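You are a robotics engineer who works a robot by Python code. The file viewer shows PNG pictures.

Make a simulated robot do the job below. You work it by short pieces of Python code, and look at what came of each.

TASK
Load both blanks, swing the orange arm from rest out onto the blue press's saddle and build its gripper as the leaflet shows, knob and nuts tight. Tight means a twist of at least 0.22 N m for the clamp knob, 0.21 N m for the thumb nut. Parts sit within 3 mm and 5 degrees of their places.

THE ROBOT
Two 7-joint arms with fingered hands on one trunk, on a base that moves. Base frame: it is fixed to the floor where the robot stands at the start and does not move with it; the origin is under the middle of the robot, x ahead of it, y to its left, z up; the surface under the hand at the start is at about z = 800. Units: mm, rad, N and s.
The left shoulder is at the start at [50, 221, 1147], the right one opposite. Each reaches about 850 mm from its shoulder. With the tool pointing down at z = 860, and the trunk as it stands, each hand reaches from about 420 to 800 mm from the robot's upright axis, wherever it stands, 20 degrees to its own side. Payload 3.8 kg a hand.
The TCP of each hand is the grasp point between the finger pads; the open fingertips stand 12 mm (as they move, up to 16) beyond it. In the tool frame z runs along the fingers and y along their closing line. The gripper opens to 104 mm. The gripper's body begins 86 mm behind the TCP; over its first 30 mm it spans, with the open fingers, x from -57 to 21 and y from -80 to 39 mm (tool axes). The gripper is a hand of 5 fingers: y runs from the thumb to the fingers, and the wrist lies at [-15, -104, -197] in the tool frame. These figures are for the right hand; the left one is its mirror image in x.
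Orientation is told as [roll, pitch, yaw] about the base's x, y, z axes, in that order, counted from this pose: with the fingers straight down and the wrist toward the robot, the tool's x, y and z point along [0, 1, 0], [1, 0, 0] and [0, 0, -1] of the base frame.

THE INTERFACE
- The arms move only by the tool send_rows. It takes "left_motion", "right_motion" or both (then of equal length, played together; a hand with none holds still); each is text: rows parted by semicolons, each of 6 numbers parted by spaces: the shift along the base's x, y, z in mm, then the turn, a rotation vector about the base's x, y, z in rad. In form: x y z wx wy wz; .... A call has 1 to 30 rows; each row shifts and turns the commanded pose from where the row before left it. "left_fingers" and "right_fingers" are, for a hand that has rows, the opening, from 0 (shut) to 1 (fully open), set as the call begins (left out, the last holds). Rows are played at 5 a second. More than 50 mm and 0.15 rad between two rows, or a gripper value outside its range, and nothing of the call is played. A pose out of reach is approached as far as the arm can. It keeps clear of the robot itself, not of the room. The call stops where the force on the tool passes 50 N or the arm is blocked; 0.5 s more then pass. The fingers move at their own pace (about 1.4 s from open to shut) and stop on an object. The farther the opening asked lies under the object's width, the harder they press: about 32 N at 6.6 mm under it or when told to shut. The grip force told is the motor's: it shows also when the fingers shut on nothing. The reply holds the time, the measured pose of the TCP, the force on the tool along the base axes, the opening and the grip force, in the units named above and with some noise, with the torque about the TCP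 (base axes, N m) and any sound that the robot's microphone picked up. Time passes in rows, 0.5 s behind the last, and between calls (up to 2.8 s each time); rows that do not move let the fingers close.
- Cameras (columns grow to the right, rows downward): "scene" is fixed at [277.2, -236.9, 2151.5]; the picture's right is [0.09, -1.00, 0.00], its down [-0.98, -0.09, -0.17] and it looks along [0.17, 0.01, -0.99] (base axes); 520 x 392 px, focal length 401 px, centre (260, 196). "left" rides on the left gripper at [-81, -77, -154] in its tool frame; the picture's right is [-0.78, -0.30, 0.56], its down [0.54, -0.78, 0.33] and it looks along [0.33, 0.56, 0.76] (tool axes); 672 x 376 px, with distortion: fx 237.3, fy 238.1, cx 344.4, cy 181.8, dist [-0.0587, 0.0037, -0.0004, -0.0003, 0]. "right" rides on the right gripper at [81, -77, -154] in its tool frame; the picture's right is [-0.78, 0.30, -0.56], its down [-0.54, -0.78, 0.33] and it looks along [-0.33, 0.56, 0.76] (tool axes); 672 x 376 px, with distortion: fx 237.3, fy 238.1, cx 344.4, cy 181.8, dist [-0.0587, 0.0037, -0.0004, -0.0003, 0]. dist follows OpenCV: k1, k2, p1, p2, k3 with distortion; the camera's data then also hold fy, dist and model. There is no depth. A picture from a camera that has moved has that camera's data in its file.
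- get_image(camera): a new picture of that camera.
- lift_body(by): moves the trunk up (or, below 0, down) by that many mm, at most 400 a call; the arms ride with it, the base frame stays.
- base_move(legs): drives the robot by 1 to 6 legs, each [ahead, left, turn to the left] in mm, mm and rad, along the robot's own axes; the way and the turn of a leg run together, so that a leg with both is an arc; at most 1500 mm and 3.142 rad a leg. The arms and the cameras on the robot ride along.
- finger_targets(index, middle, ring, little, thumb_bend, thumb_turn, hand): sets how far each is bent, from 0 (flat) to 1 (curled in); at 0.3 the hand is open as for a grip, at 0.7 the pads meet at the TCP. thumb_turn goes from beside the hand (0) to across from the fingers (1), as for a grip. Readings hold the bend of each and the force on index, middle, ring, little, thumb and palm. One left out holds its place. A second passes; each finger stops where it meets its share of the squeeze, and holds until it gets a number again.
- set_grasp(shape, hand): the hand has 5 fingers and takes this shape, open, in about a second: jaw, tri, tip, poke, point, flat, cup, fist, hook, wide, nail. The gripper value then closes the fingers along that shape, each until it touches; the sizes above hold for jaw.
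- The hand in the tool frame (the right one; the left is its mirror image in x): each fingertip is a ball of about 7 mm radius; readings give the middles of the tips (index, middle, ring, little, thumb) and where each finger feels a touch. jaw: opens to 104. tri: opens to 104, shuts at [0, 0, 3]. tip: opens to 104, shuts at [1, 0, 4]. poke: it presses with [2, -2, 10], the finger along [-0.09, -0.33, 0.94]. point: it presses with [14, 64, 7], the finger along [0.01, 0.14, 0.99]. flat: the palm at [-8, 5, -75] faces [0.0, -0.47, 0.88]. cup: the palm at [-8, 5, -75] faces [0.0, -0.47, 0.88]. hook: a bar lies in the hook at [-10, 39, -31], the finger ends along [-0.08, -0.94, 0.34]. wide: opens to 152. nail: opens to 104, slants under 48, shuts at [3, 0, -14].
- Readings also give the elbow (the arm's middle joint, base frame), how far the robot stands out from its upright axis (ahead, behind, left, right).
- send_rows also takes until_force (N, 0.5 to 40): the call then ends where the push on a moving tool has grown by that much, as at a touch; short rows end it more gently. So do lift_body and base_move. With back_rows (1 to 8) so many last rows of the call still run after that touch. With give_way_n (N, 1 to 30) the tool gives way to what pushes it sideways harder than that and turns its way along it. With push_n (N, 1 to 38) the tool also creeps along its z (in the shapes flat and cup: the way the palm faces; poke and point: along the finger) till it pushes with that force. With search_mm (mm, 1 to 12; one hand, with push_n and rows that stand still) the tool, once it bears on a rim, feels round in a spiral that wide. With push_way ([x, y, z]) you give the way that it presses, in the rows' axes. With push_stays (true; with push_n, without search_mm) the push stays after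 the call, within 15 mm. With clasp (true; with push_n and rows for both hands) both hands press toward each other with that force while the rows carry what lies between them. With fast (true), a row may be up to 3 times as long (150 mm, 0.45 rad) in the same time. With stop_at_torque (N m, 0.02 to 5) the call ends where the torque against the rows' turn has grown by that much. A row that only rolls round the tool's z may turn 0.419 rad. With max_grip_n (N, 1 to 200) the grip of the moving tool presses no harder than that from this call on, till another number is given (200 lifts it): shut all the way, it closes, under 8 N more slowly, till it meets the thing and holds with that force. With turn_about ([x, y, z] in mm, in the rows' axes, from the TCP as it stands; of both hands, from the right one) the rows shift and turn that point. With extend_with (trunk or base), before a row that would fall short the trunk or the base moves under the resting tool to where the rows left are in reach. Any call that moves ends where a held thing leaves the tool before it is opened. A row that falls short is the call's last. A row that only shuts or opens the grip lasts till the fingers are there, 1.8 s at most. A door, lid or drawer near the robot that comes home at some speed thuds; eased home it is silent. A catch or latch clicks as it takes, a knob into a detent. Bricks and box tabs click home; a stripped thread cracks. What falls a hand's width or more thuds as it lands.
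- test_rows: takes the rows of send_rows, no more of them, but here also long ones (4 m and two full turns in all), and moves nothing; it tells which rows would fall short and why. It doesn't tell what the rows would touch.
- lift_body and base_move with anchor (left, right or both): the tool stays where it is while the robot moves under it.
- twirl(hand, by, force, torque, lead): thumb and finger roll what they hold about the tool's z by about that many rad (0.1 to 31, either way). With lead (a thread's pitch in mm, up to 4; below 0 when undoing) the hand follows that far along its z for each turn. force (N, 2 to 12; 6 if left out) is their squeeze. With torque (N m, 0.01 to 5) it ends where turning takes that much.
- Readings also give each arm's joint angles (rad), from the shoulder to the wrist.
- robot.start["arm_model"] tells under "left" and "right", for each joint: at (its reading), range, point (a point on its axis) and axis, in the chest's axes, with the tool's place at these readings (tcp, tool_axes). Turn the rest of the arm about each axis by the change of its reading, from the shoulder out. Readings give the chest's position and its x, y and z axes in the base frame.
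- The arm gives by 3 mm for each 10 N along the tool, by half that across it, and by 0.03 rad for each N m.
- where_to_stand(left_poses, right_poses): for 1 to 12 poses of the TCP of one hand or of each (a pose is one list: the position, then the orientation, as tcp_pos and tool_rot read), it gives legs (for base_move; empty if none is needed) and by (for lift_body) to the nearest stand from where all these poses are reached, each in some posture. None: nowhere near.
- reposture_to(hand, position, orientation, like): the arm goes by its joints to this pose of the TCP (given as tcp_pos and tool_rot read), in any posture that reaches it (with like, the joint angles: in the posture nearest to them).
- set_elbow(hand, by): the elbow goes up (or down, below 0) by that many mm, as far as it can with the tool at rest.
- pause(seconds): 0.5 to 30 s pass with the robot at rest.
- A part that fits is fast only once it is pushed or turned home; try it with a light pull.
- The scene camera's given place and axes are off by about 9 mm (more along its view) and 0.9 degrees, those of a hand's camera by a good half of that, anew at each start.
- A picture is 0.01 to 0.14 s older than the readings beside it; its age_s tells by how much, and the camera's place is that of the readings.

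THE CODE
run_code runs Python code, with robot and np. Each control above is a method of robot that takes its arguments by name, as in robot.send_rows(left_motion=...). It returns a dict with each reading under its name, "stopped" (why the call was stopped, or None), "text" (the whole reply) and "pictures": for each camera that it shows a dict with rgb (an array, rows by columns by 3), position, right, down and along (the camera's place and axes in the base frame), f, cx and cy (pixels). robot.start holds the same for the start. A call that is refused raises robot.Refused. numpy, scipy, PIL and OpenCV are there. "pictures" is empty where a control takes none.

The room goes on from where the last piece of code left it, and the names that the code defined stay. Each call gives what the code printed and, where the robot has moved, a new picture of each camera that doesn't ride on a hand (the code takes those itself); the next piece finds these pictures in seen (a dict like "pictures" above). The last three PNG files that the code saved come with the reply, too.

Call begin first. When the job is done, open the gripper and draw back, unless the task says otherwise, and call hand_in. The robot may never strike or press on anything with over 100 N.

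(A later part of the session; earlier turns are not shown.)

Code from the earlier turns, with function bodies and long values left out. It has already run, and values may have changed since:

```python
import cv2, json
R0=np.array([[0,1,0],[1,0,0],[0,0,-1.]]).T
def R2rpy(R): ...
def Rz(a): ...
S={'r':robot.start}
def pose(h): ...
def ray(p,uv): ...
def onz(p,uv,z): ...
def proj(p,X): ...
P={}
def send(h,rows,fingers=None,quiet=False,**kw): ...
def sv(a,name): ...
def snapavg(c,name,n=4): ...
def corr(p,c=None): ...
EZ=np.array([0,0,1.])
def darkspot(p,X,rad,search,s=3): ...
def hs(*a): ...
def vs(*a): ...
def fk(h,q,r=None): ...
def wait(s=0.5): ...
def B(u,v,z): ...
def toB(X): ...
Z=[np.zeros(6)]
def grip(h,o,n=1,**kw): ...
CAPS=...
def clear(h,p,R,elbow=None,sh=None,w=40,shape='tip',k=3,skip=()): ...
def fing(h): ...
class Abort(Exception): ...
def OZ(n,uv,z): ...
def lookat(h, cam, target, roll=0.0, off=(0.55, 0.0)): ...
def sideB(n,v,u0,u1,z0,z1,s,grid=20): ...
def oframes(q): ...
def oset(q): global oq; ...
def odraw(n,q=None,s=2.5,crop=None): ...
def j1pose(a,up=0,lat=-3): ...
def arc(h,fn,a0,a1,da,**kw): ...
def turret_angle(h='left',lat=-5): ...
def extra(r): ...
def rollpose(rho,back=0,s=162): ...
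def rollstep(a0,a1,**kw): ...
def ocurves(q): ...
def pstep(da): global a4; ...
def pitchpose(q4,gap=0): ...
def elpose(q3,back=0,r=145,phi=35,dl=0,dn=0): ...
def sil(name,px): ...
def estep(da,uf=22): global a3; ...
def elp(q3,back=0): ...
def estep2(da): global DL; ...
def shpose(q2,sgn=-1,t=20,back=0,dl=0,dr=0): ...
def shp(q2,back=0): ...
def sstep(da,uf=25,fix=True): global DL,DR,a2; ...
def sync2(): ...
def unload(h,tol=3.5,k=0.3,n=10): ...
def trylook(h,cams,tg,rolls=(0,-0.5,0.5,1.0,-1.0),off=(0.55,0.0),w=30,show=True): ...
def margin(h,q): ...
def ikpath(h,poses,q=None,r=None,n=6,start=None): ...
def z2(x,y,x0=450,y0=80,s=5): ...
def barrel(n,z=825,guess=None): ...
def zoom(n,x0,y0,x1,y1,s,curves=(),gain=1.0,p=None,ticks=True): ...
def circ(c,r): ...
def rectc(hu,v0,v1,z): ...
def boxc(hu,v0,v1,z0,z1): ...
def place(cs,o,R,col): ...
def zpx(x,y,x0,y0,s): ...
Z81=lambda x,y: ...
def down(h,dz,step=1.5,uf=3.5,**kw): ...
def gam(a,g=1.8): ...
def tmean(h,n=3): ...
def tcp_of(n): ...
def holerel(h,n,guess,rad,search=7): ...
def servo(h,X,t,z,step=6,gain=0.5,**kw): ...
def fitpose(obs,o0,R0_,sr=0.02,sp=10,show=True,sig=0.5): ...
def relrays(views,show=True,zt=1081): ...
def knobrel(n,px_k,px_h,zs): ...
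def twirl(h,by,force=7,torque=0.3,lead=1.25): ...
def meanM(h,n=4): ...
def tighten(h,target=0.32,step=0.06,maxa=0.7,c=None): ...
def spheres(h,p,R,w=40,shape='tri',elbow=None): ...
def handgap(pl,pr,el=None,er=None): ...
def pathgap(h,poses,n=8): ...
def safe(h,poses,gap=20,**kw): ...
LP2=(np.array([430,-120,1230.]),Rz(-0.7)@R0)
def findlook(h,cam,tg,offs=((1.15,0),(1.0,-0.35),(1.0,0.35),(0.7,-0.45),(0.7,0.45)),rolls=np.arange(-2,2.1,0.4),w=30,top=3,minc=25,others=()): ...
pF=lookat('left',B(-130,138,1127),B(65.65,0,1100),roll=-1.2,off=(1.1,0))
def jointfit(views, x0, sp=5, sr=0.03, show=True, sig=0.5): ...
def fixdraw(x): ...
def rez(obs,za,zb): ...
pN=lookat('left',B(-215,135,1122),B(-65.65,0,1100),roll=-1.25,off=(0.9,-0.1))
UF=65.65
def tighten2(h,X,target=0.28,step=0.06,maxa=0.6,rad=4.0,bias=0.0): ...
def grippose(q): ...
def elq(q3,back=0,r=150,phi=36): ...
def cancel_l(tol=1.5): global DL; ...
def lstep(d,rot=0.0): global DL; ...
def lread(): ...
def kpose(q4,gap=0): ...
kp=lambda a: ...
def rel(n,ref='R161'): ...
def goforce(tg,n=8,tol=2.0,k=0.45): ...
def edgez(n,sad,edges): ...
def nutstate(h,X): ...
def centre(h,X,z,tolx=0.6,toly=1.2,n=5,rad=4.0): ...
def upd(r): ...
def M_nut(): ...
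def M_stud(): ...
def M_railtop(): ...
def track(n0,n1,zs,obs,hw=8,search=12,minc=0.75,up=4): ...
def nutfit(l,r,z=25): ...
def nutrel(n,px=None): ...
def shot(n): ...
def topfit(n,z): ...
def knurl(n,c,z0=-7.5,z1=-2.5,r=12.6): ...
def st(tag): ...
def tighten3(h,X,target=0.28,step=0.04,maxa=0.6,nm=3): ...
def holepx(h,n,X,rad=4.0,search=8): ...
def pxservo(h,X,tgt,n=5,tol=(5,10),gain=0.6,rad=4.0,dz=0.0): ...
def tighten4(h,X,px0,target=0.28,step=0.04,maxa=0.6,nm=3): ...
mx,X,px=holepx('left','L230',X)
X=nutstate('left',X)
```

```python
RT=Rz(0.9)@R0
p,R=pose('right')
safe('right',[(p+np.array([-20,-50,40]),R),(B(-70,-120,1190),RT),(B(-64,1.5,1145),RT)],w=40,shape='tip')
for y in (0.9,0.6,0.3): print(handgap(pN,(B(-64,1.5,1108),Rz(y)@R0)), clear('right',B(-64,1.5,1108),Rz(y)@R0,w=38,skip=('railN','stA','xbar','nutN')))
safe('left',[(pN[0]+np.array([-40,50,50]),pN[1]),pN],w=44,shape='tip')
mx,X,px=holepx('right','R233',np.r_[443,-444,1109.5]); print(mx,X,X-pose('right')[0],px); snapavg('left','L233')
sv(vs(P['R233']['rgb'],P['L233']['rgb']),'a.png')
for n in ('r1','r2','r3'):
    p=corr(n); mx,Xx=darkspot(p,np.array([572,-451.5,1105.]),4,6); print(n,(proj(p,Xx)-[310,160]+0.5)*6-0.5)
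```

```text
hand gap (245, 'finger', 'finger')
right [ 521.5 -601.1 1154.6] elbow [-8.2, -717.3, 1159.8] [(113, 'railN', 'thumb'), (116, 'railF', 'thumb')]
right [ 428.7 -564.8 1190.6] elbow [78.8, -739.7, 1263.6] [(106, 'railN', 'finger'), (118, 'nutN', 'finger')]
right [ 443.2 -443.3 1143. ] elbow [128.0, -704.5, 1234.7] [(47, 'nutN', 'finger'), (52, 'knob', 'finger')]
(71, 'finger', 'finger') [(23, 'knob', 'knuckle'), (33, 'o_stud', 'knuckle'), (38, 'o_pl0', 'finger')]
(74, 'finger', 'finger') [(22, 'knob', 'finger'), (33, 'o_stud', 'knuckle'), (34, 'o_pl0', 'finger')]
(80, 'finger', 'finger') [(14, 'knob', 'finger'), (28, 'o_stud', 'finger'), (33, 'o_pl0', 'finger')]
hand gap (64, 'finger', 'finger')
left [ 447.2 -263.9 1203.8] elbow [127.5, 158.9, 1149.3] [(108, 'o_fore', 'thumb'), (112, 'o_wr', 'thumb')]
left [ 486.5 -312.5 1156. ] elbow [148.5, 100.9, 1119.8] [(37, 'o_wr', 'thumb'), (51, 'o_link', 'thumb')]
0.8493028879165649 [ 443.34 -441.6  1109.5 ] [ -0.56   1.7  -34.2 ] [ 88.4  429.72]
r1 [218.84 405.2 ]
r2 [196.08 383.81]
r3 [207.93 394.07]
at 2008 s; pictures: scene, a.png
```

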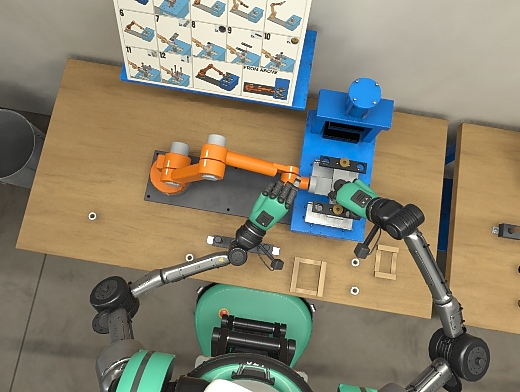

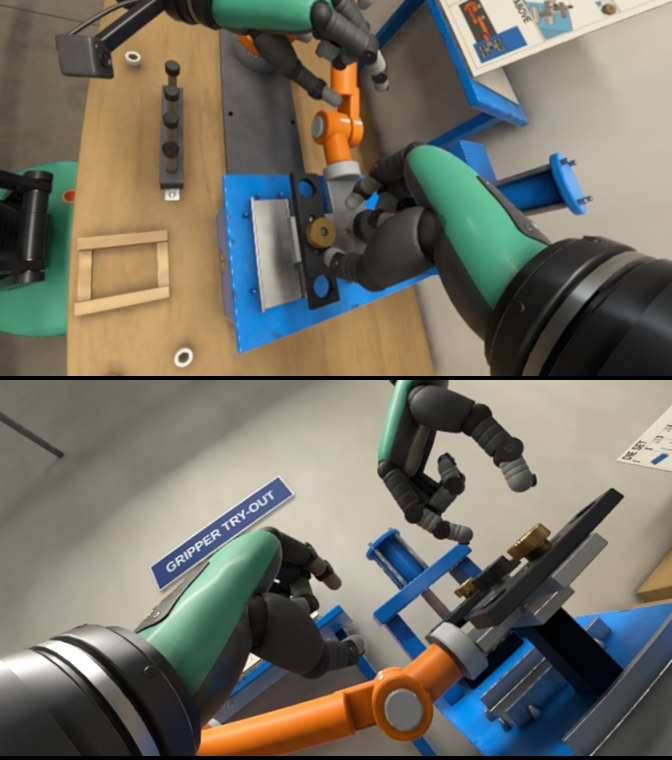

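```python
t,R=pose('right'); d=np.r_[(X-t)[:2]*0.7,1108.6-t[2]]
send('right',[np.r_[d/8,0,0,0]]*8,quiet=True,until_force=3); wait(0.6)
X=pxservo('right',X,(219,402),gain=0.5)
for o in (28,24.5,21.3):
    grip('right',o/104,n=3,max_grip_n=24); mx,X,px=holepx('right','R234',X); print(o,px,pose('right')[0])
fing('right'); snapavg('left','L234')
p=corr('R234'); t,R=pose('right'); tips=np.array([S['r']['right_fingertips'][i] for i in (0,4)])
sv(hs(zoom('R234',310,160,400,300,7,[(t+tips@R.T,(255,0,0)),(circ(X-EZ*5,12.5),(0,255,0))],gain=1.5),zoom('L234',470,105,590,215,8,gain=1.8)),'a.png')
```

```text
0.89 [211.67 401.97] move [-1.19  0.22] [ 444.6 -442.2 1109. ]
0.88 [218.37 398.98] move [0.02 0.41] [ 443.6 -442.6 1107.9]
28 [216.16 400.93] [ 443.7 -442.6 1107.9]
24.5 [217.29 396.61] [ 442.5 -442.8 1108.1]
21.3 [179.44 382.7 ] [ 450.  -446.6 1106.7]
right w 19.5 g 11.6 ff [16.1, 0.1, 0.0, 0.0, 18.0, 0.1] tips [[1.1, 13.1, 1.8], [-4.2, -13.0, 1.0]] F [3.88, -2.07, 0.1] M [0.03, -0.04, 0.05] right_touch=[[1.9, 9.1, 1.8], None, None, None, [0.1, -9.9, 1.5]]
at 2016 s; pictures: scene, a.png
```

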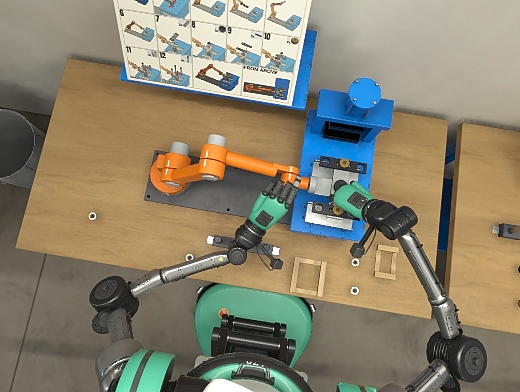

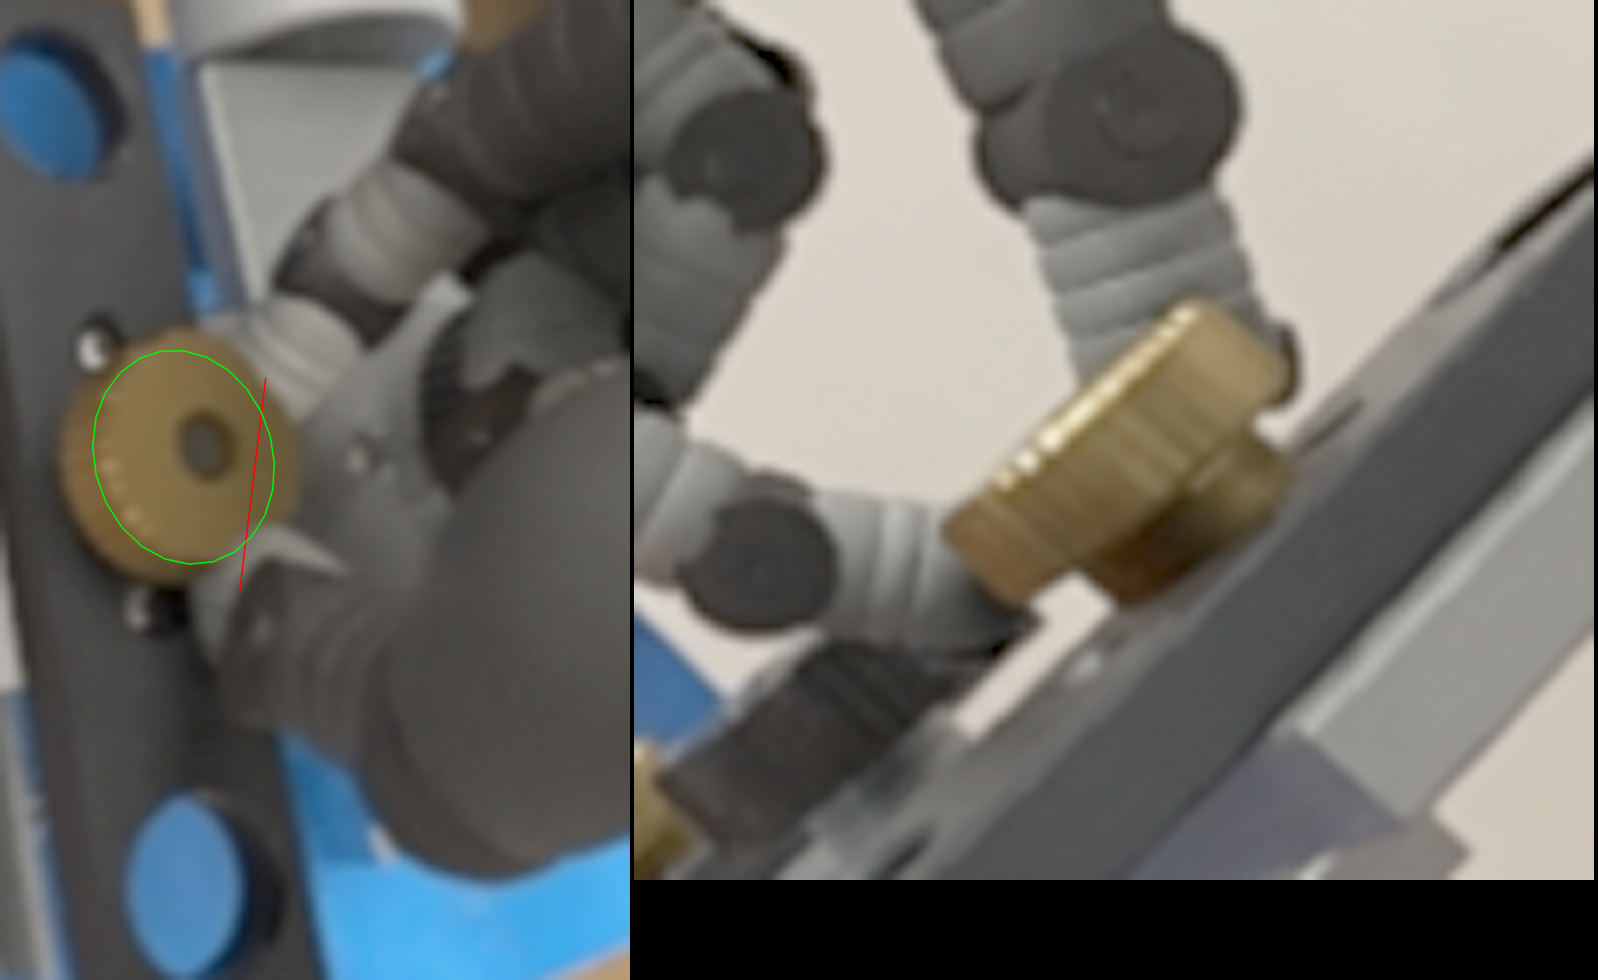

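```python
print(S['r']['text'][:2500])
r=grip('right',0.42,n=3); print(r['right_tcp_pos'])
for i in range(3): print(wait(1.0)['right_tcp_pos'])
r=send('right',[np.r_[0,0,1,0,0,0]],quiet=True); print(r['right_tcp_pos'])
for i in range(2): print(wait(1.0)['right_tcp_pos'])
```

```text
time: 2015.7
left_tcp_pos: [487.5, -315.0, 1155.5]
left_tool_rot: [0.475, -1.184, -0.937]
left_force: [0.2, 0.5, 0.8]
left_mean force: [0.02, 0.05, -0.25]
left_moment: [0.02, 0.03, -0.02]
left_width: 43.9
left_grasp_force: 0.1
left_shape: tip
left_bend: [0.53, 0.93, 0.95, 0.96, 0.53, 1.0]
left_finger forces: [0.1, 0.0, 0.0, 0.0, 0.1, 0.0]
left_fingertips: [[-1.2, 29.9, 4.2], [9.3, -4.3, -46.6], [25.2, -7.1, -55.9], [35.9, -8.7, -62.2], [0.0, -29.8, 2.9]]
left_joint angles: [0.618, 0.606, -1.101, 1.941, -1.141, -0.63, 1.644]
left_elbow: [143.8, 97.9, 1114.0]
right_tcp_pos: [450.0, -446.6, 1106.7]
right_tool_rot: [-0.003, 0.001, 0.899]
right_force: [10.4, -5.6, 0.6]
right_mean force: [3.88, -2.07, 0.1]
right_moment: [0.03, -0.04, 0.05]
right_width: 19.5
right_grasp_force: 11.6
right_shape: tip
right_bend: [0.67, 1.0, 1.0, 1.0, 0.62, 1.0]
right_finger forces: [16.1, 0.1, 0.0, 0.0, 18.0, 0.1]
right_fingertips: [[1.1, 13.1, 1.8], [-7.1, -2.4, -57.0], [-24.5, -5.4, -64.0], [-35.9, -7.1, -69.5], [-4.2, -13.0, 1.0]]
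right_touch: [[1.9, 9.1, 1.8], -, -, -, [0.1, -9.9, 1.5]]
right_joint angles: [0.969, 0.923, -0.84, 1.798, 1.415, -1.223, -0.258]
right_elbow: [120.7, -702.4, 1224.3]
right joints allow a turn about the tool's z of: [3.142, -2.618]
trunk travel left (down, up): [-390.0, 67.0]
robot x, y, heading: [-40.1, -257.2, -0.048]
stands out: [561.0, 347.0, 436.0, 521.0]
chest position: [-62.3, -256.2, 1320.9]
chest axes: [[0.9986, -0.0509, -0.0155], [0.051, 0.9987, 0.001], [0.0154, -0.0018, 0.9999]]
[446.5, -446.3, 1109.0]
[446.5, -446.4, 1109.0]
[446.5, -446.4, 1109.0]
[446.5, -446.4, 1109.0]
[442.8, -442.3, 1109.9]
[443.0, -442.6, 1109.6]
[443.0, -442.6, 1109.6]
at 2024 s; pictures: scene
```

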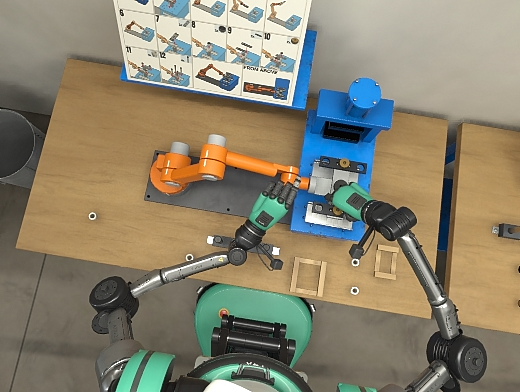

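```python
def dith(n,wz=0.0,a=0.3): return [np.r_[0,0,a*(1 if i%2==0 else -1),0,0,wz] for i in range(n)]
def rep(h,r,X,tag=''):
    mx,X2,px=holepx(h,'tmp',X); print(tag,'yaw %.3f'%r[h+'_tool_rot'][2],'px',px.round(),'(%.2f)'%mx,'t',r[h+'_tcp_pos'],'F',r[h+'_force'],'M',r[h+'_moment'],'w',r[h+'_width'],'ff',[r[h+'_finger forces'][i] for i in(0,4)],'tipx',[r[h+'_fingertips'][i][0] for i in(0,4)],r['stopped'] or ''); return mx,px
send('right',[np.r_[0,0,-1.0,0,0,0]],quiet=True); wait(0.5)
X=np.r_[443.3,-442,1109.5]
X=pxservo('right',X,(227,407),gain=0.7,tol=(4,6))
for o in (31,27.5,24.3,21.2):
    r=send('right',dith(4),fingers=o/104,quiet=True,max_grip_n=24); mx,px=rep('right',r,X,o)
    if abs(px[0]-227)>18: grip('right',0.42,n=3); break
```

```text
0.89 [202.64 402.83] move [-3.79  1.3 ] [ 442.6 -443.  1108.8]
0.87 [221.52 403.79] move [-0.76  0.59] [ 440.6 -441.4 1107.7]
0.89 [223.65 401.59] move [-0.32  0.81] [ 439.7 -441.9 1107.7]
31 yaw 0.897 px [222. 403.] (0.90) t [439.7, -441.9, 1107.9] F [0.6, -0.5, 0.2] M [0.02, 0.04, 0.02] w 27.8 ff [0.4, 0.8] tipx [-0.2, 0.3] 
27.5 yaw 0.897 px [223. 402.] (0.87) t [439.6, -442.0, 1107.7] F [-0.8, 0.0, -0.5] M [0.0, -0.01, -0.01] w 28.5 ff [0.1, 0.3] tipx [-0.6, -0.1] 
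24.3 yaw 0.898 px [221. 403.] (0.92) t [439.6, -441.9, 1107.7] F [0.2, -0.2, 0.6] M [0.02, 0.0, 0.01] w 25.2 ff [3.4, 3.7] tipx [0.1, 0.3] 
21.2 yaw 0.900 px [224. 406.] (0.94) t [439.2, -441.8, 1109.2] F [-0.8, -1.0, 0.2] M [0.0, 0.05, 0.04] w 23.2 ff [5.5, 5.9] tipx [-0.1, 0.3]
at 2032 s; pictures: scene
```

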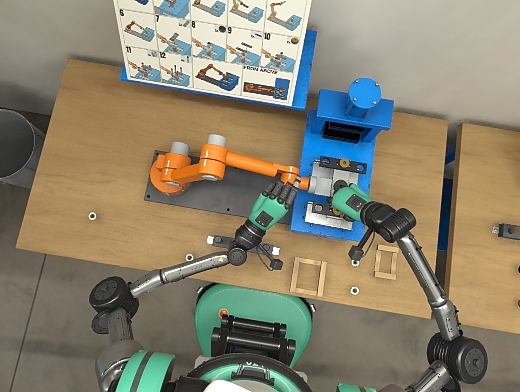

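```python
def tighten5(h,X,px0,target=0.28,step=0.06,maxa=0.6,os=(18.1,15.0),lim=17):
    for o in os:
        r=send(h,dith(4),fingers=o/104,quiet=True,max_grip_n=24); mx,px=rep(h,r,X,o)
        if mx<0.6 or abs(px[0]-px0)>lim or np.linalg.norm(r[h+'_force'])>6: print('GUARD'); send(h,dith(4),fingers=0.4,quiet=True); return []
    a=0; log=[]
    while a<maxa-1e-6:
        r=send(h,dith(2,-step/2),quiet=True); a+=step; mx,px=rep(h,r,X,'a %.2f'%a); log.append(r[h+'_moment'][2])
        if r['stopped'] or mx<0.6 or abs(px[0]-px0)>lim or np.linalg.norm(r[h+'_force'])>6.5: print('GUARD'); break
        if len(log)>2 and np.mean(log[-3:])>target: break
    send(h,dith(4),fingers=0.4,quiet=True); return log
snapavg('left','L235')
log=tighten5('right',X,224,target=0.285,step=0.06,maxa=0.72)
snapavg('left','L236')
sv(hs(zoom('L235',470,105,590,215,7,gain=1.8),zoom('L236',470,105,590,215,7,gain=1.8)),'a.png')
```

```text
18.1 yaw 0.905 px [226. 403.] (0.93) t [438.8, -441.8, 1109.2] F [-0.7, -2.4, 0.9] M [0.01, -0.03, 0.04] w 21.6 ff [13.7, 15.9] tipx [1.8, 0.7] 
15.0 yaw 0.905 px [225. 404.] (0.93) t [440.5, -441.5, 1108.1] F [-1.2, 0.0, -0.1] M [-0.02, 0.03, 0.13] w 20.9 ff [21.2, 22.4] tipx [0.3, 0.7] 
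a 0.06 yaw 0.848 px [227. 405.] (0.93) t [440.2, -441.4, 1108.1] F [-0.4, 0.0, 0.7] M [-0.02, 0.01, 0.16] w 20.9 ff [22.2, 22.5] tipx [-0.4, -0.8] 
a 0.12 yaw 0.787 px [227. 405.] (0.94) t [440.2, -441.3, 1108.3] F [-1.6, 0.9, 0.3] M [0.0, 0.05, 0.16] w 20.7 ff [22.0, 23.0] tipx [-0.4, -0.8] 
a 0.18 yaw 0.730 px [226. 403.] (0.94) t [440.4, -441.6, 1108.3] F [-2.2, 0.3, -1.2] M [0.0, -0.02, 0.17] w 20.7 ff [22.8, 24.1] tipx [-0.4, -0.7] 
a 0.24 yaw 0.665 px [224. 403.] (0.95) t [440.4, -441.6, 1108.3] F [-1.6, -0.7, 0.8] M [0.02, 0.02, 0.17] w 20.2 ff [23.0, 24.4] tipx [-0.4, -0.7] 
a 0.30 yaw 0.610 px [233. 412.] (0.95) t [439.1, -440.9, 1108.5] F [-4.0, 0.7, 0.2] M [-0.04, 0.03, 0.08] w 20.2 ff [19.6, 21.5] tipx [-0.5, 5.4] 
a 0.36 yaw 0.549 px [238. 413.] (0.96) t [437.1, -439.9, 1108.4] F [-3.1, 2.9, 0.1] M [0.01, 0.05, 0.09] w 19.7 ff [20.5, 22.0] tipx [-0.5, 3.1] 
a 0.42 yaw 0.489 px [244. 414.] (0.96) t [437.3, -438.8, 1107.8] F [-3.3, 3.5, 0.1] M [-0.02, 0.05, 0.12] w 20.0 ff [21.6, 22.5] tipx [-0.7, 1.6] 
GUARD
at 2042 s; pictures: scene, a.png
```

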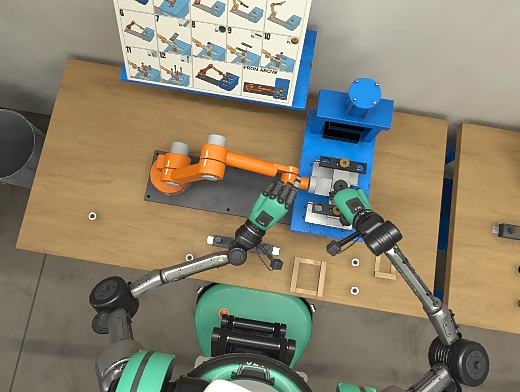

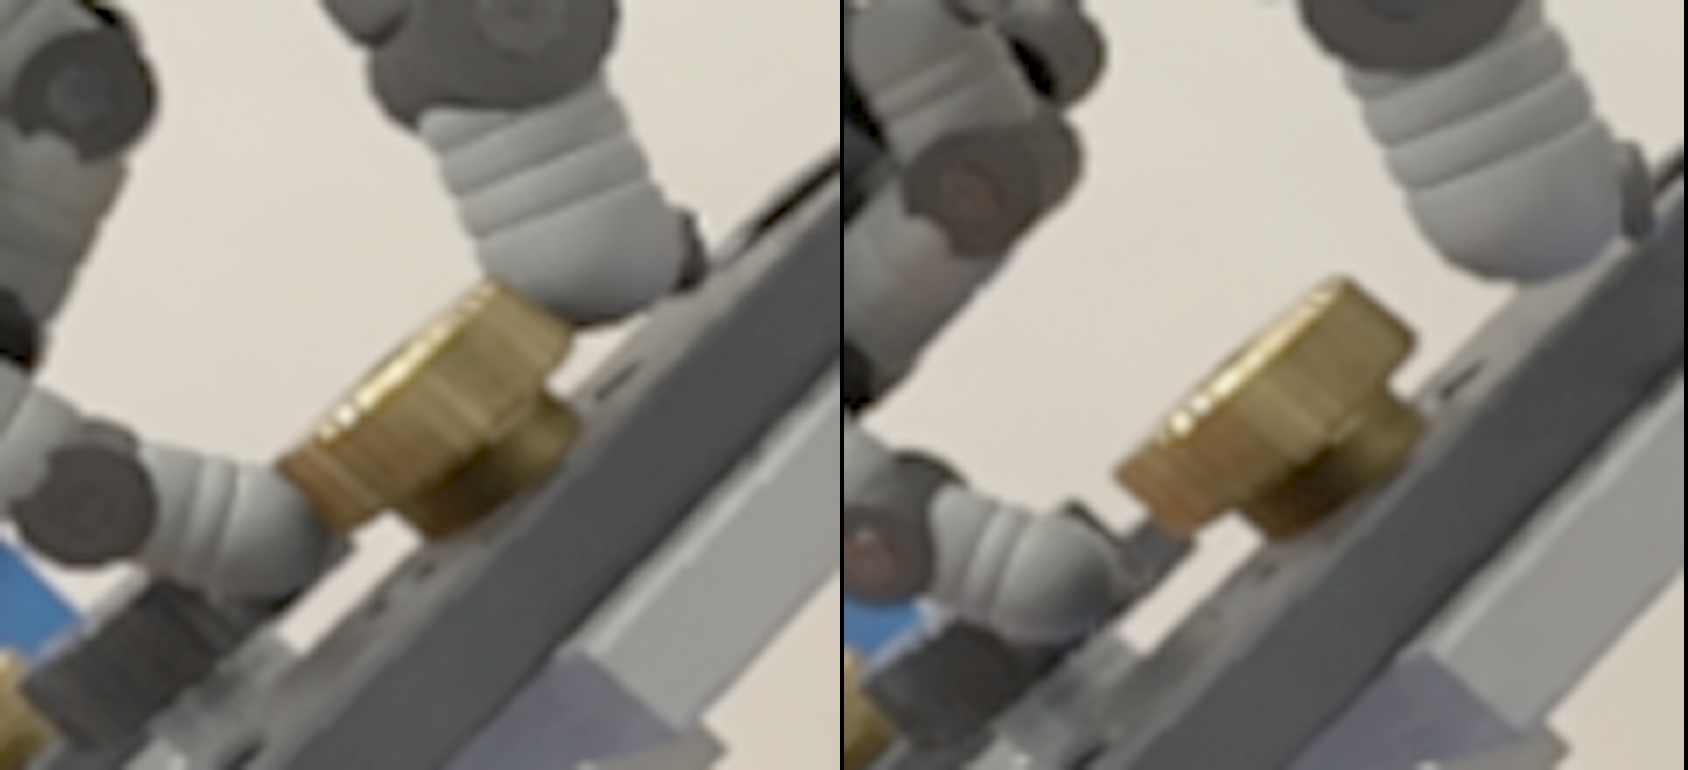

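```python
def nutcentre(n,guess):
    # fit the rim centre in the side picture from its yellow silhouette
    p=corr(n); im=p['rgb'].astype(float); c=proj(p,guess); x0,y0=int(c[0])-40,int(c[1])-40
    a=im[y0:y0+80,x0:x0+80]; m=((a[...,0]-a[...,2])/(a.sum(-1)+20)>0.13)
    n_,lab,st_,cen=cv2.connectedComponentsWithStats(m.astype(np.uint8)); k=1+st_[1:,4].argmax(); return cen[k]+[x0,y0],st_[k,4]
send('right',[np.r_[0,0,0.05,0,0,0.05]]*8,quiet=True,until_force=4); wait(0.5)
X=pxservo('right',np.r_[440,-441.5,1109.5],(222,403),gain=0.7,tol=(4,6))
snapavg('left','L237',6); g=np.r_[440,-441.5,1104]; c,ar=nutcentre('L237',g); print(c,ar,proj(corr('L237'),g))
p=corr('L237'); o_,d_=ray(p,c); cN=o_+d_*((g-o_)@d_)/(d_@d_)+EZ*6.3
k=cv2.resize(knurl('L237',cN,r=13),None,fx=3,fy=3)
sv(vs(k,zoom('L237',500,130,580,200,10,[(circ(cN-EZ*2.5,13),(0,255,0)),(circ(cN-EZ*7.5,13),(0,255,0))],gain=1.8)),'a.png')
```

```text
0.90 [220.87 408.08] move [-0.41 -0.62] [ 439.4 -441.7 1110.8]
[533.05 165.34] 944 [527.2  165.06]
at 2045 s; pictures: scene, a.png
```

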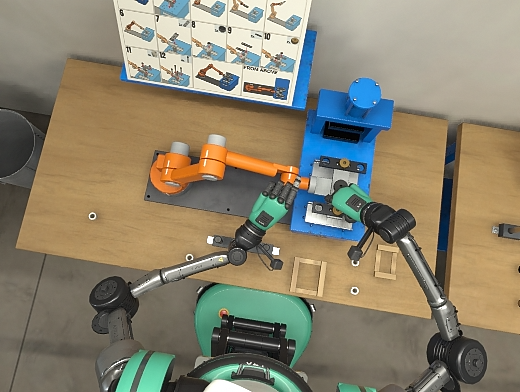

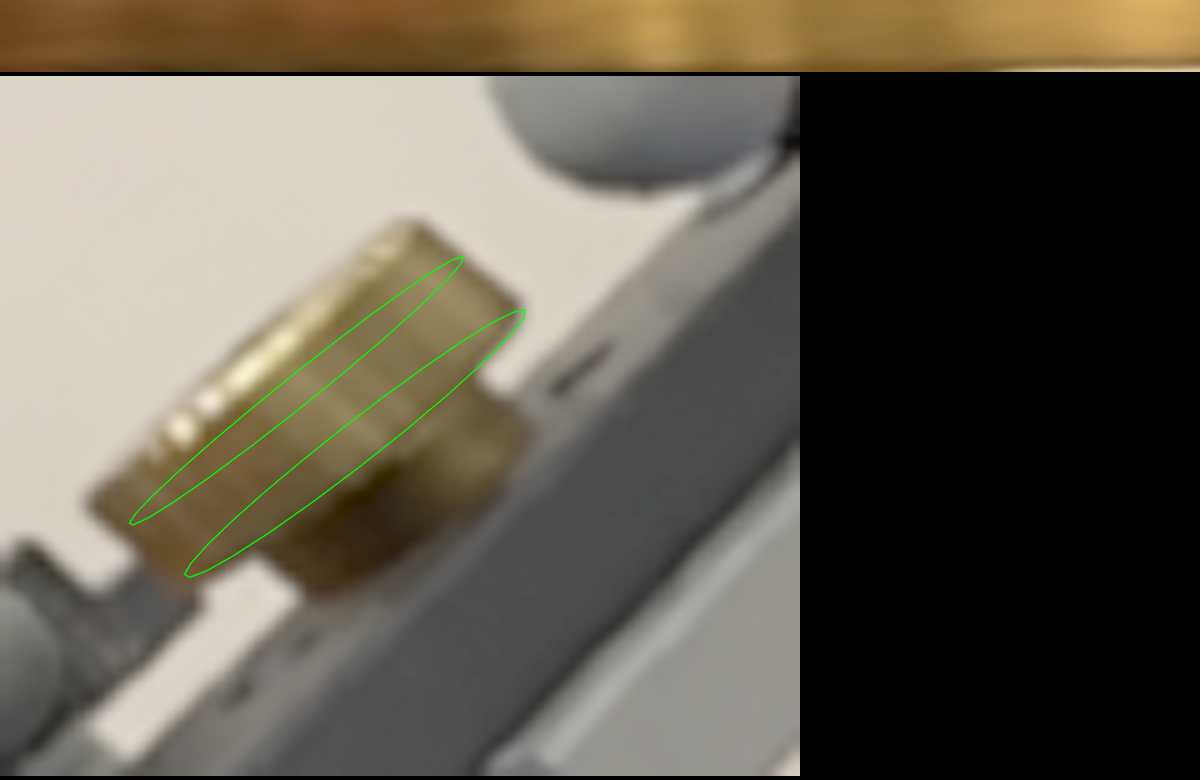

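```python
def tighten6(h,ob,X,px0,cN,target=0.28,step=0.04,maxa=0.6,os=(18.1,15.0),lim=15,release=True):
    strips=[]; log=[]
    def obs():
        snapavg(ob,'ko',3); strips.append(cv2.resize(knurl('ko',cN,z0=-5,z1=2,r=13),None,fx=2.5,fy=2))
    for o in os:
        r=send(h,Z*3,fingers=o/104,quiet=True,max_grip_n=24); mx,px=rep(h,r,X,o)
        if mx<0.6 or abs(px[0]-px0)>lim or np.linalg.norm(r[h+'_force'])>6: print('GUARD'); send(h,Z*3,fingers=0.4,quiet=True); return [],strips
    a=0; obs()
    while a<maxa-1e-6:
        r=send(h,[np.r_[0,0,0,0,0,-step/2]]*2,quiet=True); a+=step; mx,px=rep(h,r,X,'a %.2f'%a); log.append(r[h+'_moment'][2]); obs()
        if r['stopped'] or mx<0.6 or abs(px[0]-px0)>lim or np.linalg.norm(r[h+'_force'])>6.5: print('GUARD'); release=True; break
        if len(log)>2 and np.mean(log[-3:])>target: break
    if release: send(h,Z*3,fingers=0.4,quiet=True)
    return log,strips
send('right',[np.r_[-0.3,-0.3,-1.0,0,0,0]],quiet=True); wait(0.5)
X=pxservo('right',X,(222,403),gain=0.7,tol=(3,5))
log,strips=tighten6('right','left',X,222,cN,target=0.285,maxa=0.6,os=(29,25,21.5,18.2,15.0))
if strips: sv(vs(*[np.clip((s_.astype(float)/2-40)*2.0,0,255).astype(np.uint8) for s_ in strips]),'a.png')
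```

```text
0.88 [226.17 405.64] move [ 0.56 -0.48] [ 440.3 -441.  1108. ]
0.88 [223.15 398.13] move [0.4 0.6] [ 440.  -442.9 1107.1]
29 yaw 0.885 px [223. 398.] (0.87) t [440.0, -442.9, 1107.0] F [0.4, 0.1, -0.4] M [0.0, 0.02, 0.02] w 28.7 ff [0.0, 0.0] tipx [-0.8, 0.1] 
25 yaw 0.885 px [221. 400.] (0.91) t [440.2, -442.7, 1107.1] F [-0.4, 0.4, -0.8] M [0.01, -0.01, 0.02] w 25.0 ff [3.0, 2.5] tipx [0.3, 0.1] 
21.5 yaw 0.885 px [222. 400.] (0.92) t [440.0, -442.7, 1107.2] F [-0.3, -0.6, -0.5] M [0.01, -0.01, 0.04] w 22.1 ff [8.0, 7.8] tipx [0.3, 0.0] 
18.2 yaw 0.885 px [223. 402.] (0.93) t [439.6, -441.3, 1106.6] F [0.5, 0.7, 0.9] M [-0.02, -0.01, -0.01] w 20.8 ff [20.4, 20.1] tipx [0.9, 0.3] 
15.0 yaw 0.884 px [225. 403.] (0.93) t [439.3, -441.2, 1106.4] F [-0.6, 0.7, 0.3] M [-0.01, 0.0, 0.03] w 20.7 ff [22.3, 22.1] tipx [0.3, 0.3] 
a 0.04 yaw 0.844 px [226. 404.] (0.94) t [439.1, -440.9, 1106.6] F [-1.6, 0.9, 0.1] M [0.01, 0.01, 0.08] w 20.7 ff [22.2, 22.2] tipx [0.3, -1.0] 
a 0.08 yaw 0.806 px [228. 405.] (0.93) t [437.7, -441.4, 1107.7] F [-1.7, 2.1, 0.4] M [-0.02, 0.0, 0.15] w 20.3 ff [22.8, 22.3] tipx [0.3, -2.3] 
a 0.12 yaw 0.767 px [227. 406.] (0.93) t [438.1, -441.3, 1107.6] F [-2.5, 2.1, -0.6] M [-0.01, -0.01, 0.18] w 20.2 ff [23.0, 22.8] tipx [-0.5, -2.0] 
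a 0.16 yaw 0.726 px [227. 406.] (0.94) t [438.2, -441.5, 1107.7] F [-0.4, 1.9, 0.2] M [-0.01, 0.03, 0.19] w 20.3 ff [23.1, 22.2] tipx [0.3, -1.0] 
a 0.20 yaw 0.688 px [224. 406.] (0.94) t [439.8, -441.6, 1109.3] F [-0.7, -0.5, 0.6] M [-0.02, 0.01, 0.17] w 20.3 ff [22.4, 22.7] tipx [0.4, -1.2] 
a 0.24 yaw 0.647 px [223. 406.] (0.94) t [439.8, -441.6, 1109.3] F [-0.4, 0.8, 0.1] M [-0.01, 0.03, 0.22] w 20.3 ff [22.4, 22.9] tipx [0.4, -1.2] 
a 0.28 yaw 0.606 px [224. 406.] (0.94) t [439.8, -441.6, 1109.3] F [-0.6, 0.0, -1.3] M [-0.01, 0.06, 0.24] w 20.3 ff [22.5, 23.2] tipx [0.4, -1.2] 
a 0.32 yaw 0.570 px [225. 406.] (0.94) t [439.8, -441.6, 1109.2] F [-0.4, 1.4, 0.8] M [0.03, 0.03, 0.2] w 20.3 ff [23.0, 23.2] tipx [0.4, -1.2] 
a 0.36 yaw 0.530 px [224. 406.] (0.94) t [439.8, -441.6, 1109.3] F [-1.1, 0.3, 0.3] M [0.01, 0.0, 0.23] w 20.7 ff [23.0, 23.5] tipx [0.4, -1.2] 
a 0.40 yaw 0.490 px [223. 406.] (0.93) t [439.9, -441.7, 1109.2] F [-1.1, 0.9, 0.1] M [0.0, 0.01, 0.2] w 20.8 ff [23.2, 23.6] tipx [0.4, -0.8] 
a 0.44 yaw 0.447 px [223. 405.] (0.92) t [440.0, -441.7, 1109.3] F [-1.5, 0.0, -0.5] M [-0.02, -0.01, 0.25] w 20.8 ff [22.9, 23.9] tipx [0.4, -0.8] 
a 0.48 yaw 0.408 px [220. 405.] (0.91) t [440.6, -442.9, 1107.8] F [-0.7, 1.0, 0.7] M [0.04, 0.0, 0.24] w 20.8 ff [23.2, 23.8] tipx [0.4, -0.2] 
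a 0.52 yaw 0.371 px [220. 406.] (0.91) t [440.5, -442.9, 1107.7] F [-0.6, -0.7, 0.6] M [0.0, -0.02, 0.24] w 20.9 ff [23.3, 23.8] tipx [-0.3, -0.8] 
a 0.56 yaw 0.326 px [220. 405.] (0.88) t [440.4, -443.0, 1107.8] F [1.6, 0.1, 0.8] M [0.0, 0.0, 0.26] w 20.9 ff [24.6, 23.2] tipx [-0.3, -0.8] 
a 0.60 yaw 0.291 px [221. 405.] (0.87) t [440.6, -442.9, 1107.7] F [-0.6, -1.1, 0.4] M [0.02, 0.01, 0.29] w 20.9 ff [23.4, 24.4] tipx [0.5, -0.8]
at 2065 s; pictures: scene, a.png
```

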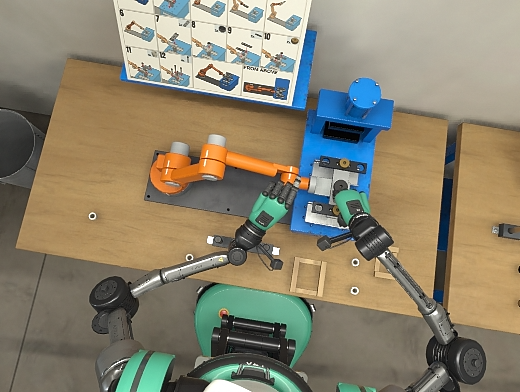

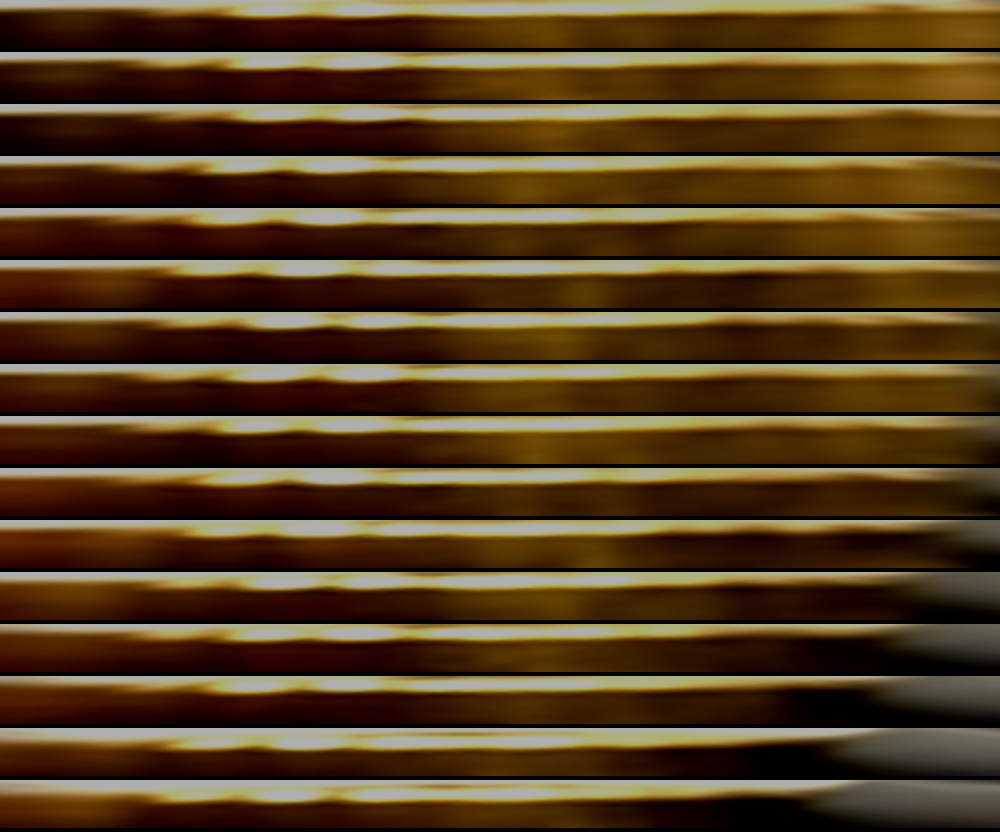

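```python
send('right',[np.r_[0,0,0.05,0,0,0.05]]*12,quiet=True,until_force=4); wait(0.5)
t,R=pose('right'); send('right',[np.r_[0,0,np.clip(1107.8-t[2],-1,1)*0.5,0,0,0]],quiet=True); wait(0.5)
X=pxservo('right',X,(222,402),gain=0.7,tol=(2.5,4),n=6)
log,strips=tighten6('right','left',X,222,cN,target=0.31,maxa=0.48,os=(29,25,21.5,18.2,15.0))
if strips: sv(vs(*[np.clip((s_.astype(float)/2-40)*2.0,0,255).astype(np.uint8) for s_ in strips]),'a.png')
```

```text
0.90 [215.89 401.12] move [-0.96  0.32] [ 439.5 -441.4 1108.6]
0.90 [216.31 401.3 ] move [-0.9   0.29] [ 439.5 -441.3 1108.6]
0.90 [224.93 404.63] move [ 0.36 -0.44] [ 439.  -441.9 1108.1]
0.91 [224.91 404.5 ] move [ 0.36 -0.43] [ 439.  -441.9 1108.2]
0.90 [222.28 397.11] move [0.26 0.63] [ 439.2 -442.  1109.3]
0.90 [221.11 405.56] move [-0.31 -0.43] [ 438.6 -441.4 1110.5]
29 yaw 0.878 px [219. 409.] (0.94) t [438.4, -441.0, 1111.0] F [-0.3, 0.7, 0.8] M [-0.02, 0.01, 0.0] w 26.4 ff [1.6, 1.2] tipx [-0.6, 0.5] 
25 yaw 0.878 px [220. 409.] (0.93) t [438.5, -441.1, 1110.6] F [-0.2, -0.1, 0.2] M [0.02, -0.02, 0.02] w 25.1 ff [4.7, 4.5] tipx [-0.3, -0.3] 
21.5 yaw 0.880 px [227. 413.] (0.94) t [437.2, -439.5, 1108.9] F [-1.4, 2.8, 0.6] M [-0.03, 0.03, 0.09] w 22.5 ff [8.2, 6.6] tipx [0.8, -0.3] 
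18.2 yaw 0.879 px [236. 420.] (0.93) t [436.7, -439.4, 1110.2] F [-2.7, 3.0, 0.3] M [-0.03, 0.03, -0.01] w 21.0 ff [13.8, 14.2] tipx [1.4, 3.4] 
15.0 yaw 0.879 px [238. 422.] (0.94) t [436.4, -439.1, 1110.1] F [-3.9, 4.5, -0.5] M [0.01, 0.06, -0.04] w 20.2 ff [21.5, 21.5] tipx [0.9, 3.3] 
GUARD
at 2083 s; pictures: scene
```

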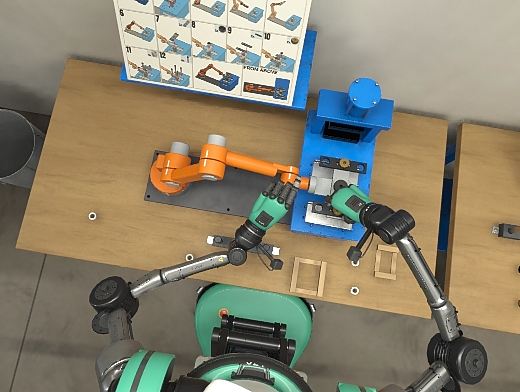

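```python
def goodgrip(h,X,tgt,z,tries=4):
    tgt=np.array(tgt,float)
    for k in range(tries):
        zs=[]
        for i in range(3):
            send(h,[np.r_[0,0,0.2*(-1)**i,0,0,0]],quiet=True); zs.append(pose(h)[0][2]); zs.append(fk(h,S['r'][h+'_joint angles'])[0][2]+goodgrip.dz)
        print('z',np.round(zs,1)); dz=z-np.mean(zs[::2])
        if abs(dz)>0.6: send(h,[np.r_[0,0,dz*0.8,0,0,0]],quiet=True)
        wait(0.5); X=pxservo(h,X,tgt,gain=0.6,tol=(3,4),n=4)
        ps=[]
        for o in (28.5,25,21.5,18.2):
            r=send(h,Z*3,fingers=o/104,quiet=True,max_grip_n=24); mx,px=rep(h,r,X,o); ps.append(px)
            s_=(px-ps[0])@np.array([0.82,0.57 if h=='right' else -0.57])
            if abs(s_)>6: break
        else: return True,X,px
        send(h,Z*3,fingers=0.37,quiet=True); tgt=ps[0]-np.sign(s_)*4*np.array([0.82,0.57 if h=='right' else -0.57]); print('retry, target',tgt)
    return False,X,px
goodgrip.dz=0
ok,X,px=goodgrip('right',X,(221,401),1107.8)
if ok:
    log,strips=tighten6('right','left',X,px[0],cN,target=0.31,maxa=0.48,os=(15.0,),lim=11)
    if strips: sv(vs(*[np.clip((s_.astype(float)/2-40)*2.0,0,255).astype(np.uint8) for s_ in strips]),'a.png')
```

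```text
z [1108.5 1110.3 1108.1 1109.7 1108.7 1108.5]
0.89 [221.28 402.71] move [-0.03 -0.23] [ 439.9 -441.7 1108.3]
28.5 yaw 0.879 px [219. 406.] (0.92) t [440.0, -441.5, 1108.7] F [0.2, 0.4, 0.3] M [0.02, 0.03, 0.0] w 25.4 ff [1.2, 1.0] tipx [0.8, 0.0] 
25 yaw 0.879 px [220. 406.] (0.91) t [439.9, -441.5, 1108.5] F [-0.4, 1.0, 0.9] M [0.05, 0.0, -0.01] w 24.6 ff [0.8, 0.4] tipx [0.8, 0.3] 
21.5 yaw 0.879 px [219. 407.] (0.93) t [440.0, -441.3, 1108.4] F [-0.4, 1.5, 0.2] M [0.0, 0.01, 0.06] w 22.6 ff [3.9, 3.2] tipx [-0.4, -0.4] 
18.2 yaw 0.881 px [221. 403.] (0.93) t [439.3, -442.2, 1108.5] F [-2.7, 1.8, 0.6] M [0.02, 0.0, 0.04] w 21.6 ff [17.2, 16.5] tipx [3.7, -0.5] 
15.0 yaw 0.882 px [236. 416.] (0.92) t [438.0, -441.8, 1108.3] F [-4.2, 2.8, -0.5] M [0.01, -0.03, 0.03] w 20.1 ff [20.5, 20.7] tipx [1.3, 5.0] 
GUARD
at 2093 s; pictures: scene
```

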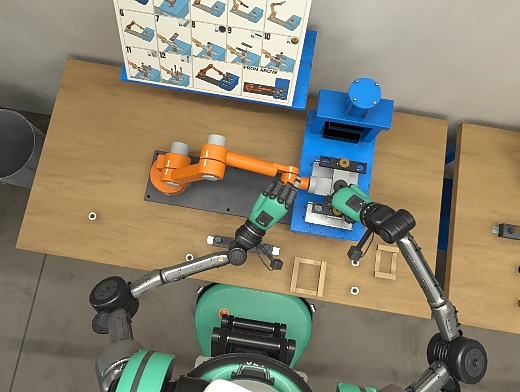

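```python
send('right',dith(2),fingers=0.35,quiet=True)
send('right',[np.r_[0,0,0.02,0,0,-0.048]]*10,quiet=True,until_force=3); wait(0.5)
print(clear('right',pose('right')[0],Rz(0.0)@R0,w=35,skip=('railN','stA','xbar','nutN')),handgap(pose('left'),(pose('right')[0],Rz(0.0)@R0)))
ok,X,px=goodgrip('right',X,(220,401),1107.8)
if ok:
    log,strips=tighten6('right','left',X,px[0],cN,target=0.31,maxa=0.4,os=(15.0,),lim=11)
    if strips: sv(vs(*[np.clip((s_.astype(float)/2-40)*2.0,0,255).astype(np.uint8) for s_ in strips]),'a.png')
```

```text
[(15, 'knob', 'finger'), (29, 'o_stud', 'finger'), (35, 'o_pl0', 'finger')] (73, 'finger', 'cam')
z [1109.9 1109.3 1110.  1109.3 1109.9 1109.3]
0.90 [224.41 398.11] move [ 0.85 -0.19] [ 438.3 -442.3 1106.5]
0.88 [226.79 399.96] move [ 0.96 -0.61] [ 439.5 -442.3 1108.1]
0.90 [219.15 406.95] move [-0.7  -0.47] [ 440.3 -442.2 1107.7]
0.90 [219.83 397.18] move [0.36 0.38] [ 439.3 -443.9 1106.8]
28.5 yaw 0.395 px [218. 398.] (0.91) t [439.3, -443.8, 1107.0] F [0.1, 0.4, 0.1] M [0.02, 0.03, -0.01] w 25.5 ff [2.8, 2.3] tipx [0.1, -0.1] 
25 yaw 0.395 px [218. 399.] (0.92) t [439.3, -443.8, 1107.1] F [0.7, 0.0, 0.2] M [0.03, -0.01, 0.01] w 25.0 ff [0.8, 0.7] tipx [-0.3, -0.2] 
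21.5 yaw 0.395 px [218. 398.] (0.92) t [439.4, -444.0, 1106.8] F [-0.8, -1.1, 0.5] M [0.03, 0.02, 0.02] w 22.9 ff [8.4, 8.7] tipx [1.1, -0.1] 
18.2 yaw 0.395 px [221. 400.] (0.91) t [439.3, -444.1, 1106.7] F [-0.4, -3.0, 0.9] M [-0.01, 0.02, -0.09] w 21.8 ff [17.2, 18.7] tipx [3.0, -0.1] 
15.0 yaw 0.399 px [225. 402.] (0.91) t [439.4, -441.6, 1107.6] F [-2.2, 2.4, 0.5] M [0.02, 0.02, 0.11] w 20.4 ff [23.0, 23.2] tipx [0.1, -1.5] 
a 0.04 yaw 0.369 px [225. 402.] (0.88) t [439.6, -441.5, 1107.5] F [-3.3, 2.6, 0.2] M [0.02, 0.03, 0.14] w 20.2 ff [22.2, 24.6] tipx [0.1, -1.5] 
a 0.08 yaw 0.325 px [226. 403.] (0.86) t [439.4, -441.2, 1107.6] F [-2.0, 1.4, 0.8] M [-0.02, 0.07, 0.17] w 20.1 ff [23.5, 24.2] tipx [0.1, -2.1] 
a 0.12 yaw 0.283 px [228. 406.] (0.86) t [438.4, -441.4, 1106.7] F [-2.5, 2.0, 0.9] M [0.0, 0.02, 0.21] w 19.7 ff [23.8, 25.0] tipx [0.1, -2.6] 
a 0.16 yaw 0.246 px [227. 404.] (0.81) t [438.5, -441.4, 1106.7] F [-0.4, 1.9, 0.7] M [-0.02, -0.01, 0.23] w 19.6 ff [24.5, 25.5] tipx [0.1, -2.6] 
a 0.20 yaw 0.208 px [223. 404.] (0.79) t [439.7, -442.2, 1106.7] F [-0.2, 2.0, 0.8] M [0.05, 0.03, 0.29] w 19.7 ff [25.6, 25.2] tipx [0.1, -0.6] 
a 0.24 yaw 0.171 px [218. 404.] (0.84) t [439.9, -442.4, 1107.0] F [-1.5, 1.1, -1.5] M [0.03, 0.01, 0.36] w 19.7 ff [25.1, 25.7] tipx [0.1, -0.6] 
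a 0.28 yaw 0.131 px [221. 405.] (0.78) t [439.9, -442.3, 1106.7] F [-0.8, 0.4, 0.6] M [0.02, 0.03, 0.31] w 19.7 ff [25.1, 26.3] tipx [0.6, -0.6]
at 2115 s; pictures: scene, a.png
```

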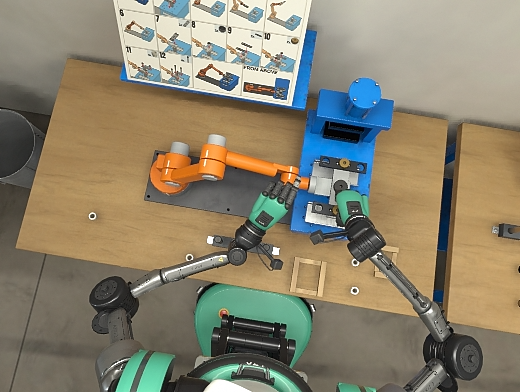

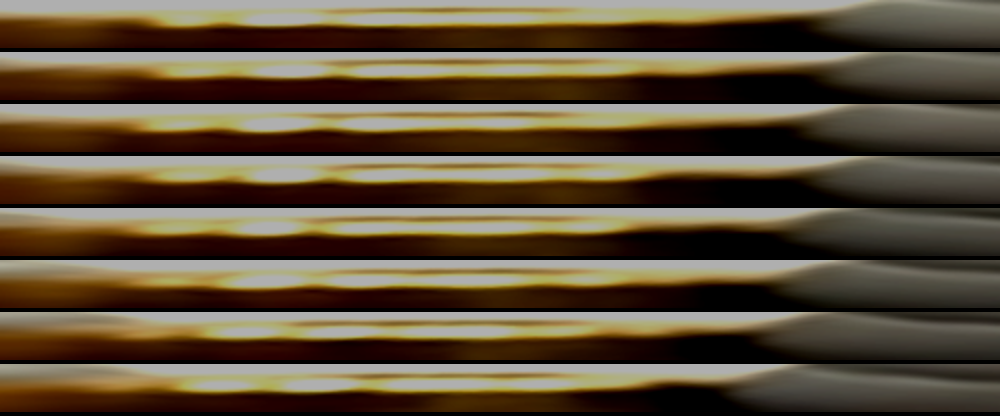

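```python
send('right',[np.r_[0,0,9,0,0,0]]*6,quiet=True,until_force=4)
RT=Rz(0.76)@R0
safe('right',[(B(-20,0,1175),RT),(B(UF,2,1160),RT),(B(UF,2,1138),RT)],w=38,shape='tip')
p,R=pose('left'); safe('left',[(p+np.array([0,10,55]),R),pF],w=44,shape='tip')
mx,X,px=holepx('right','R240',np.r_[B(UF,2,0)[:2],1105]); print(mx,X,toB(X),X-pose('right')[0],px); snapavg('left','L240')
sv(vs(P['R240']['rgb'],P['L240']['rgb']),'a.png')
sv(hs(zoom('l3',400,80,670,376,3),zoom('L240',400,80,670,376,3)),'b.png')
```

```text
hand gap (73, 'finger', 'finger')
right [ 486.3 -446.5 1173.2] elbow [161.4, -679.4, 1237.5] [(66, 'knob', 'finger'), (76, 'o_stud', 'finger')]
right [ 571.7 -450.2 1160.5] elbow [205.8, -623.3, 1251.3] [(35, 'cyl', 'knuckle'), (61, 'frame', 'knuckle')]
right [ 573.1 -451.  1136.7] elbow [204.5, -626.1, 1240.5] [(33, 'cyl', 'knuckle'), (41, 'nutF', 'finger')]
hand gap (103, 'finger', 'finger')
left [ 486.9 -302.8 1212.3] elbow [159.2, 113.7, 1140.6] [(87, 'o_wr', 'thumb'), (91, 'o_fore', 'thumb')]
left [ 565.2 -292.3 1187.2] elbow [177.4, 66.1, 1121.6] [(37, 'o_fore', 'thumb'), (54, 'o_wr', 'thumb')]
0.9567556381225586 [ 572.51 -453.35 1105.  ] [  65.97   -0.59 1105.  ] [ -0.59  -2.45 -31.9 ] [ 93.06 442.44]
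at 2124 s; pictures: scene, a.png, b.png
```

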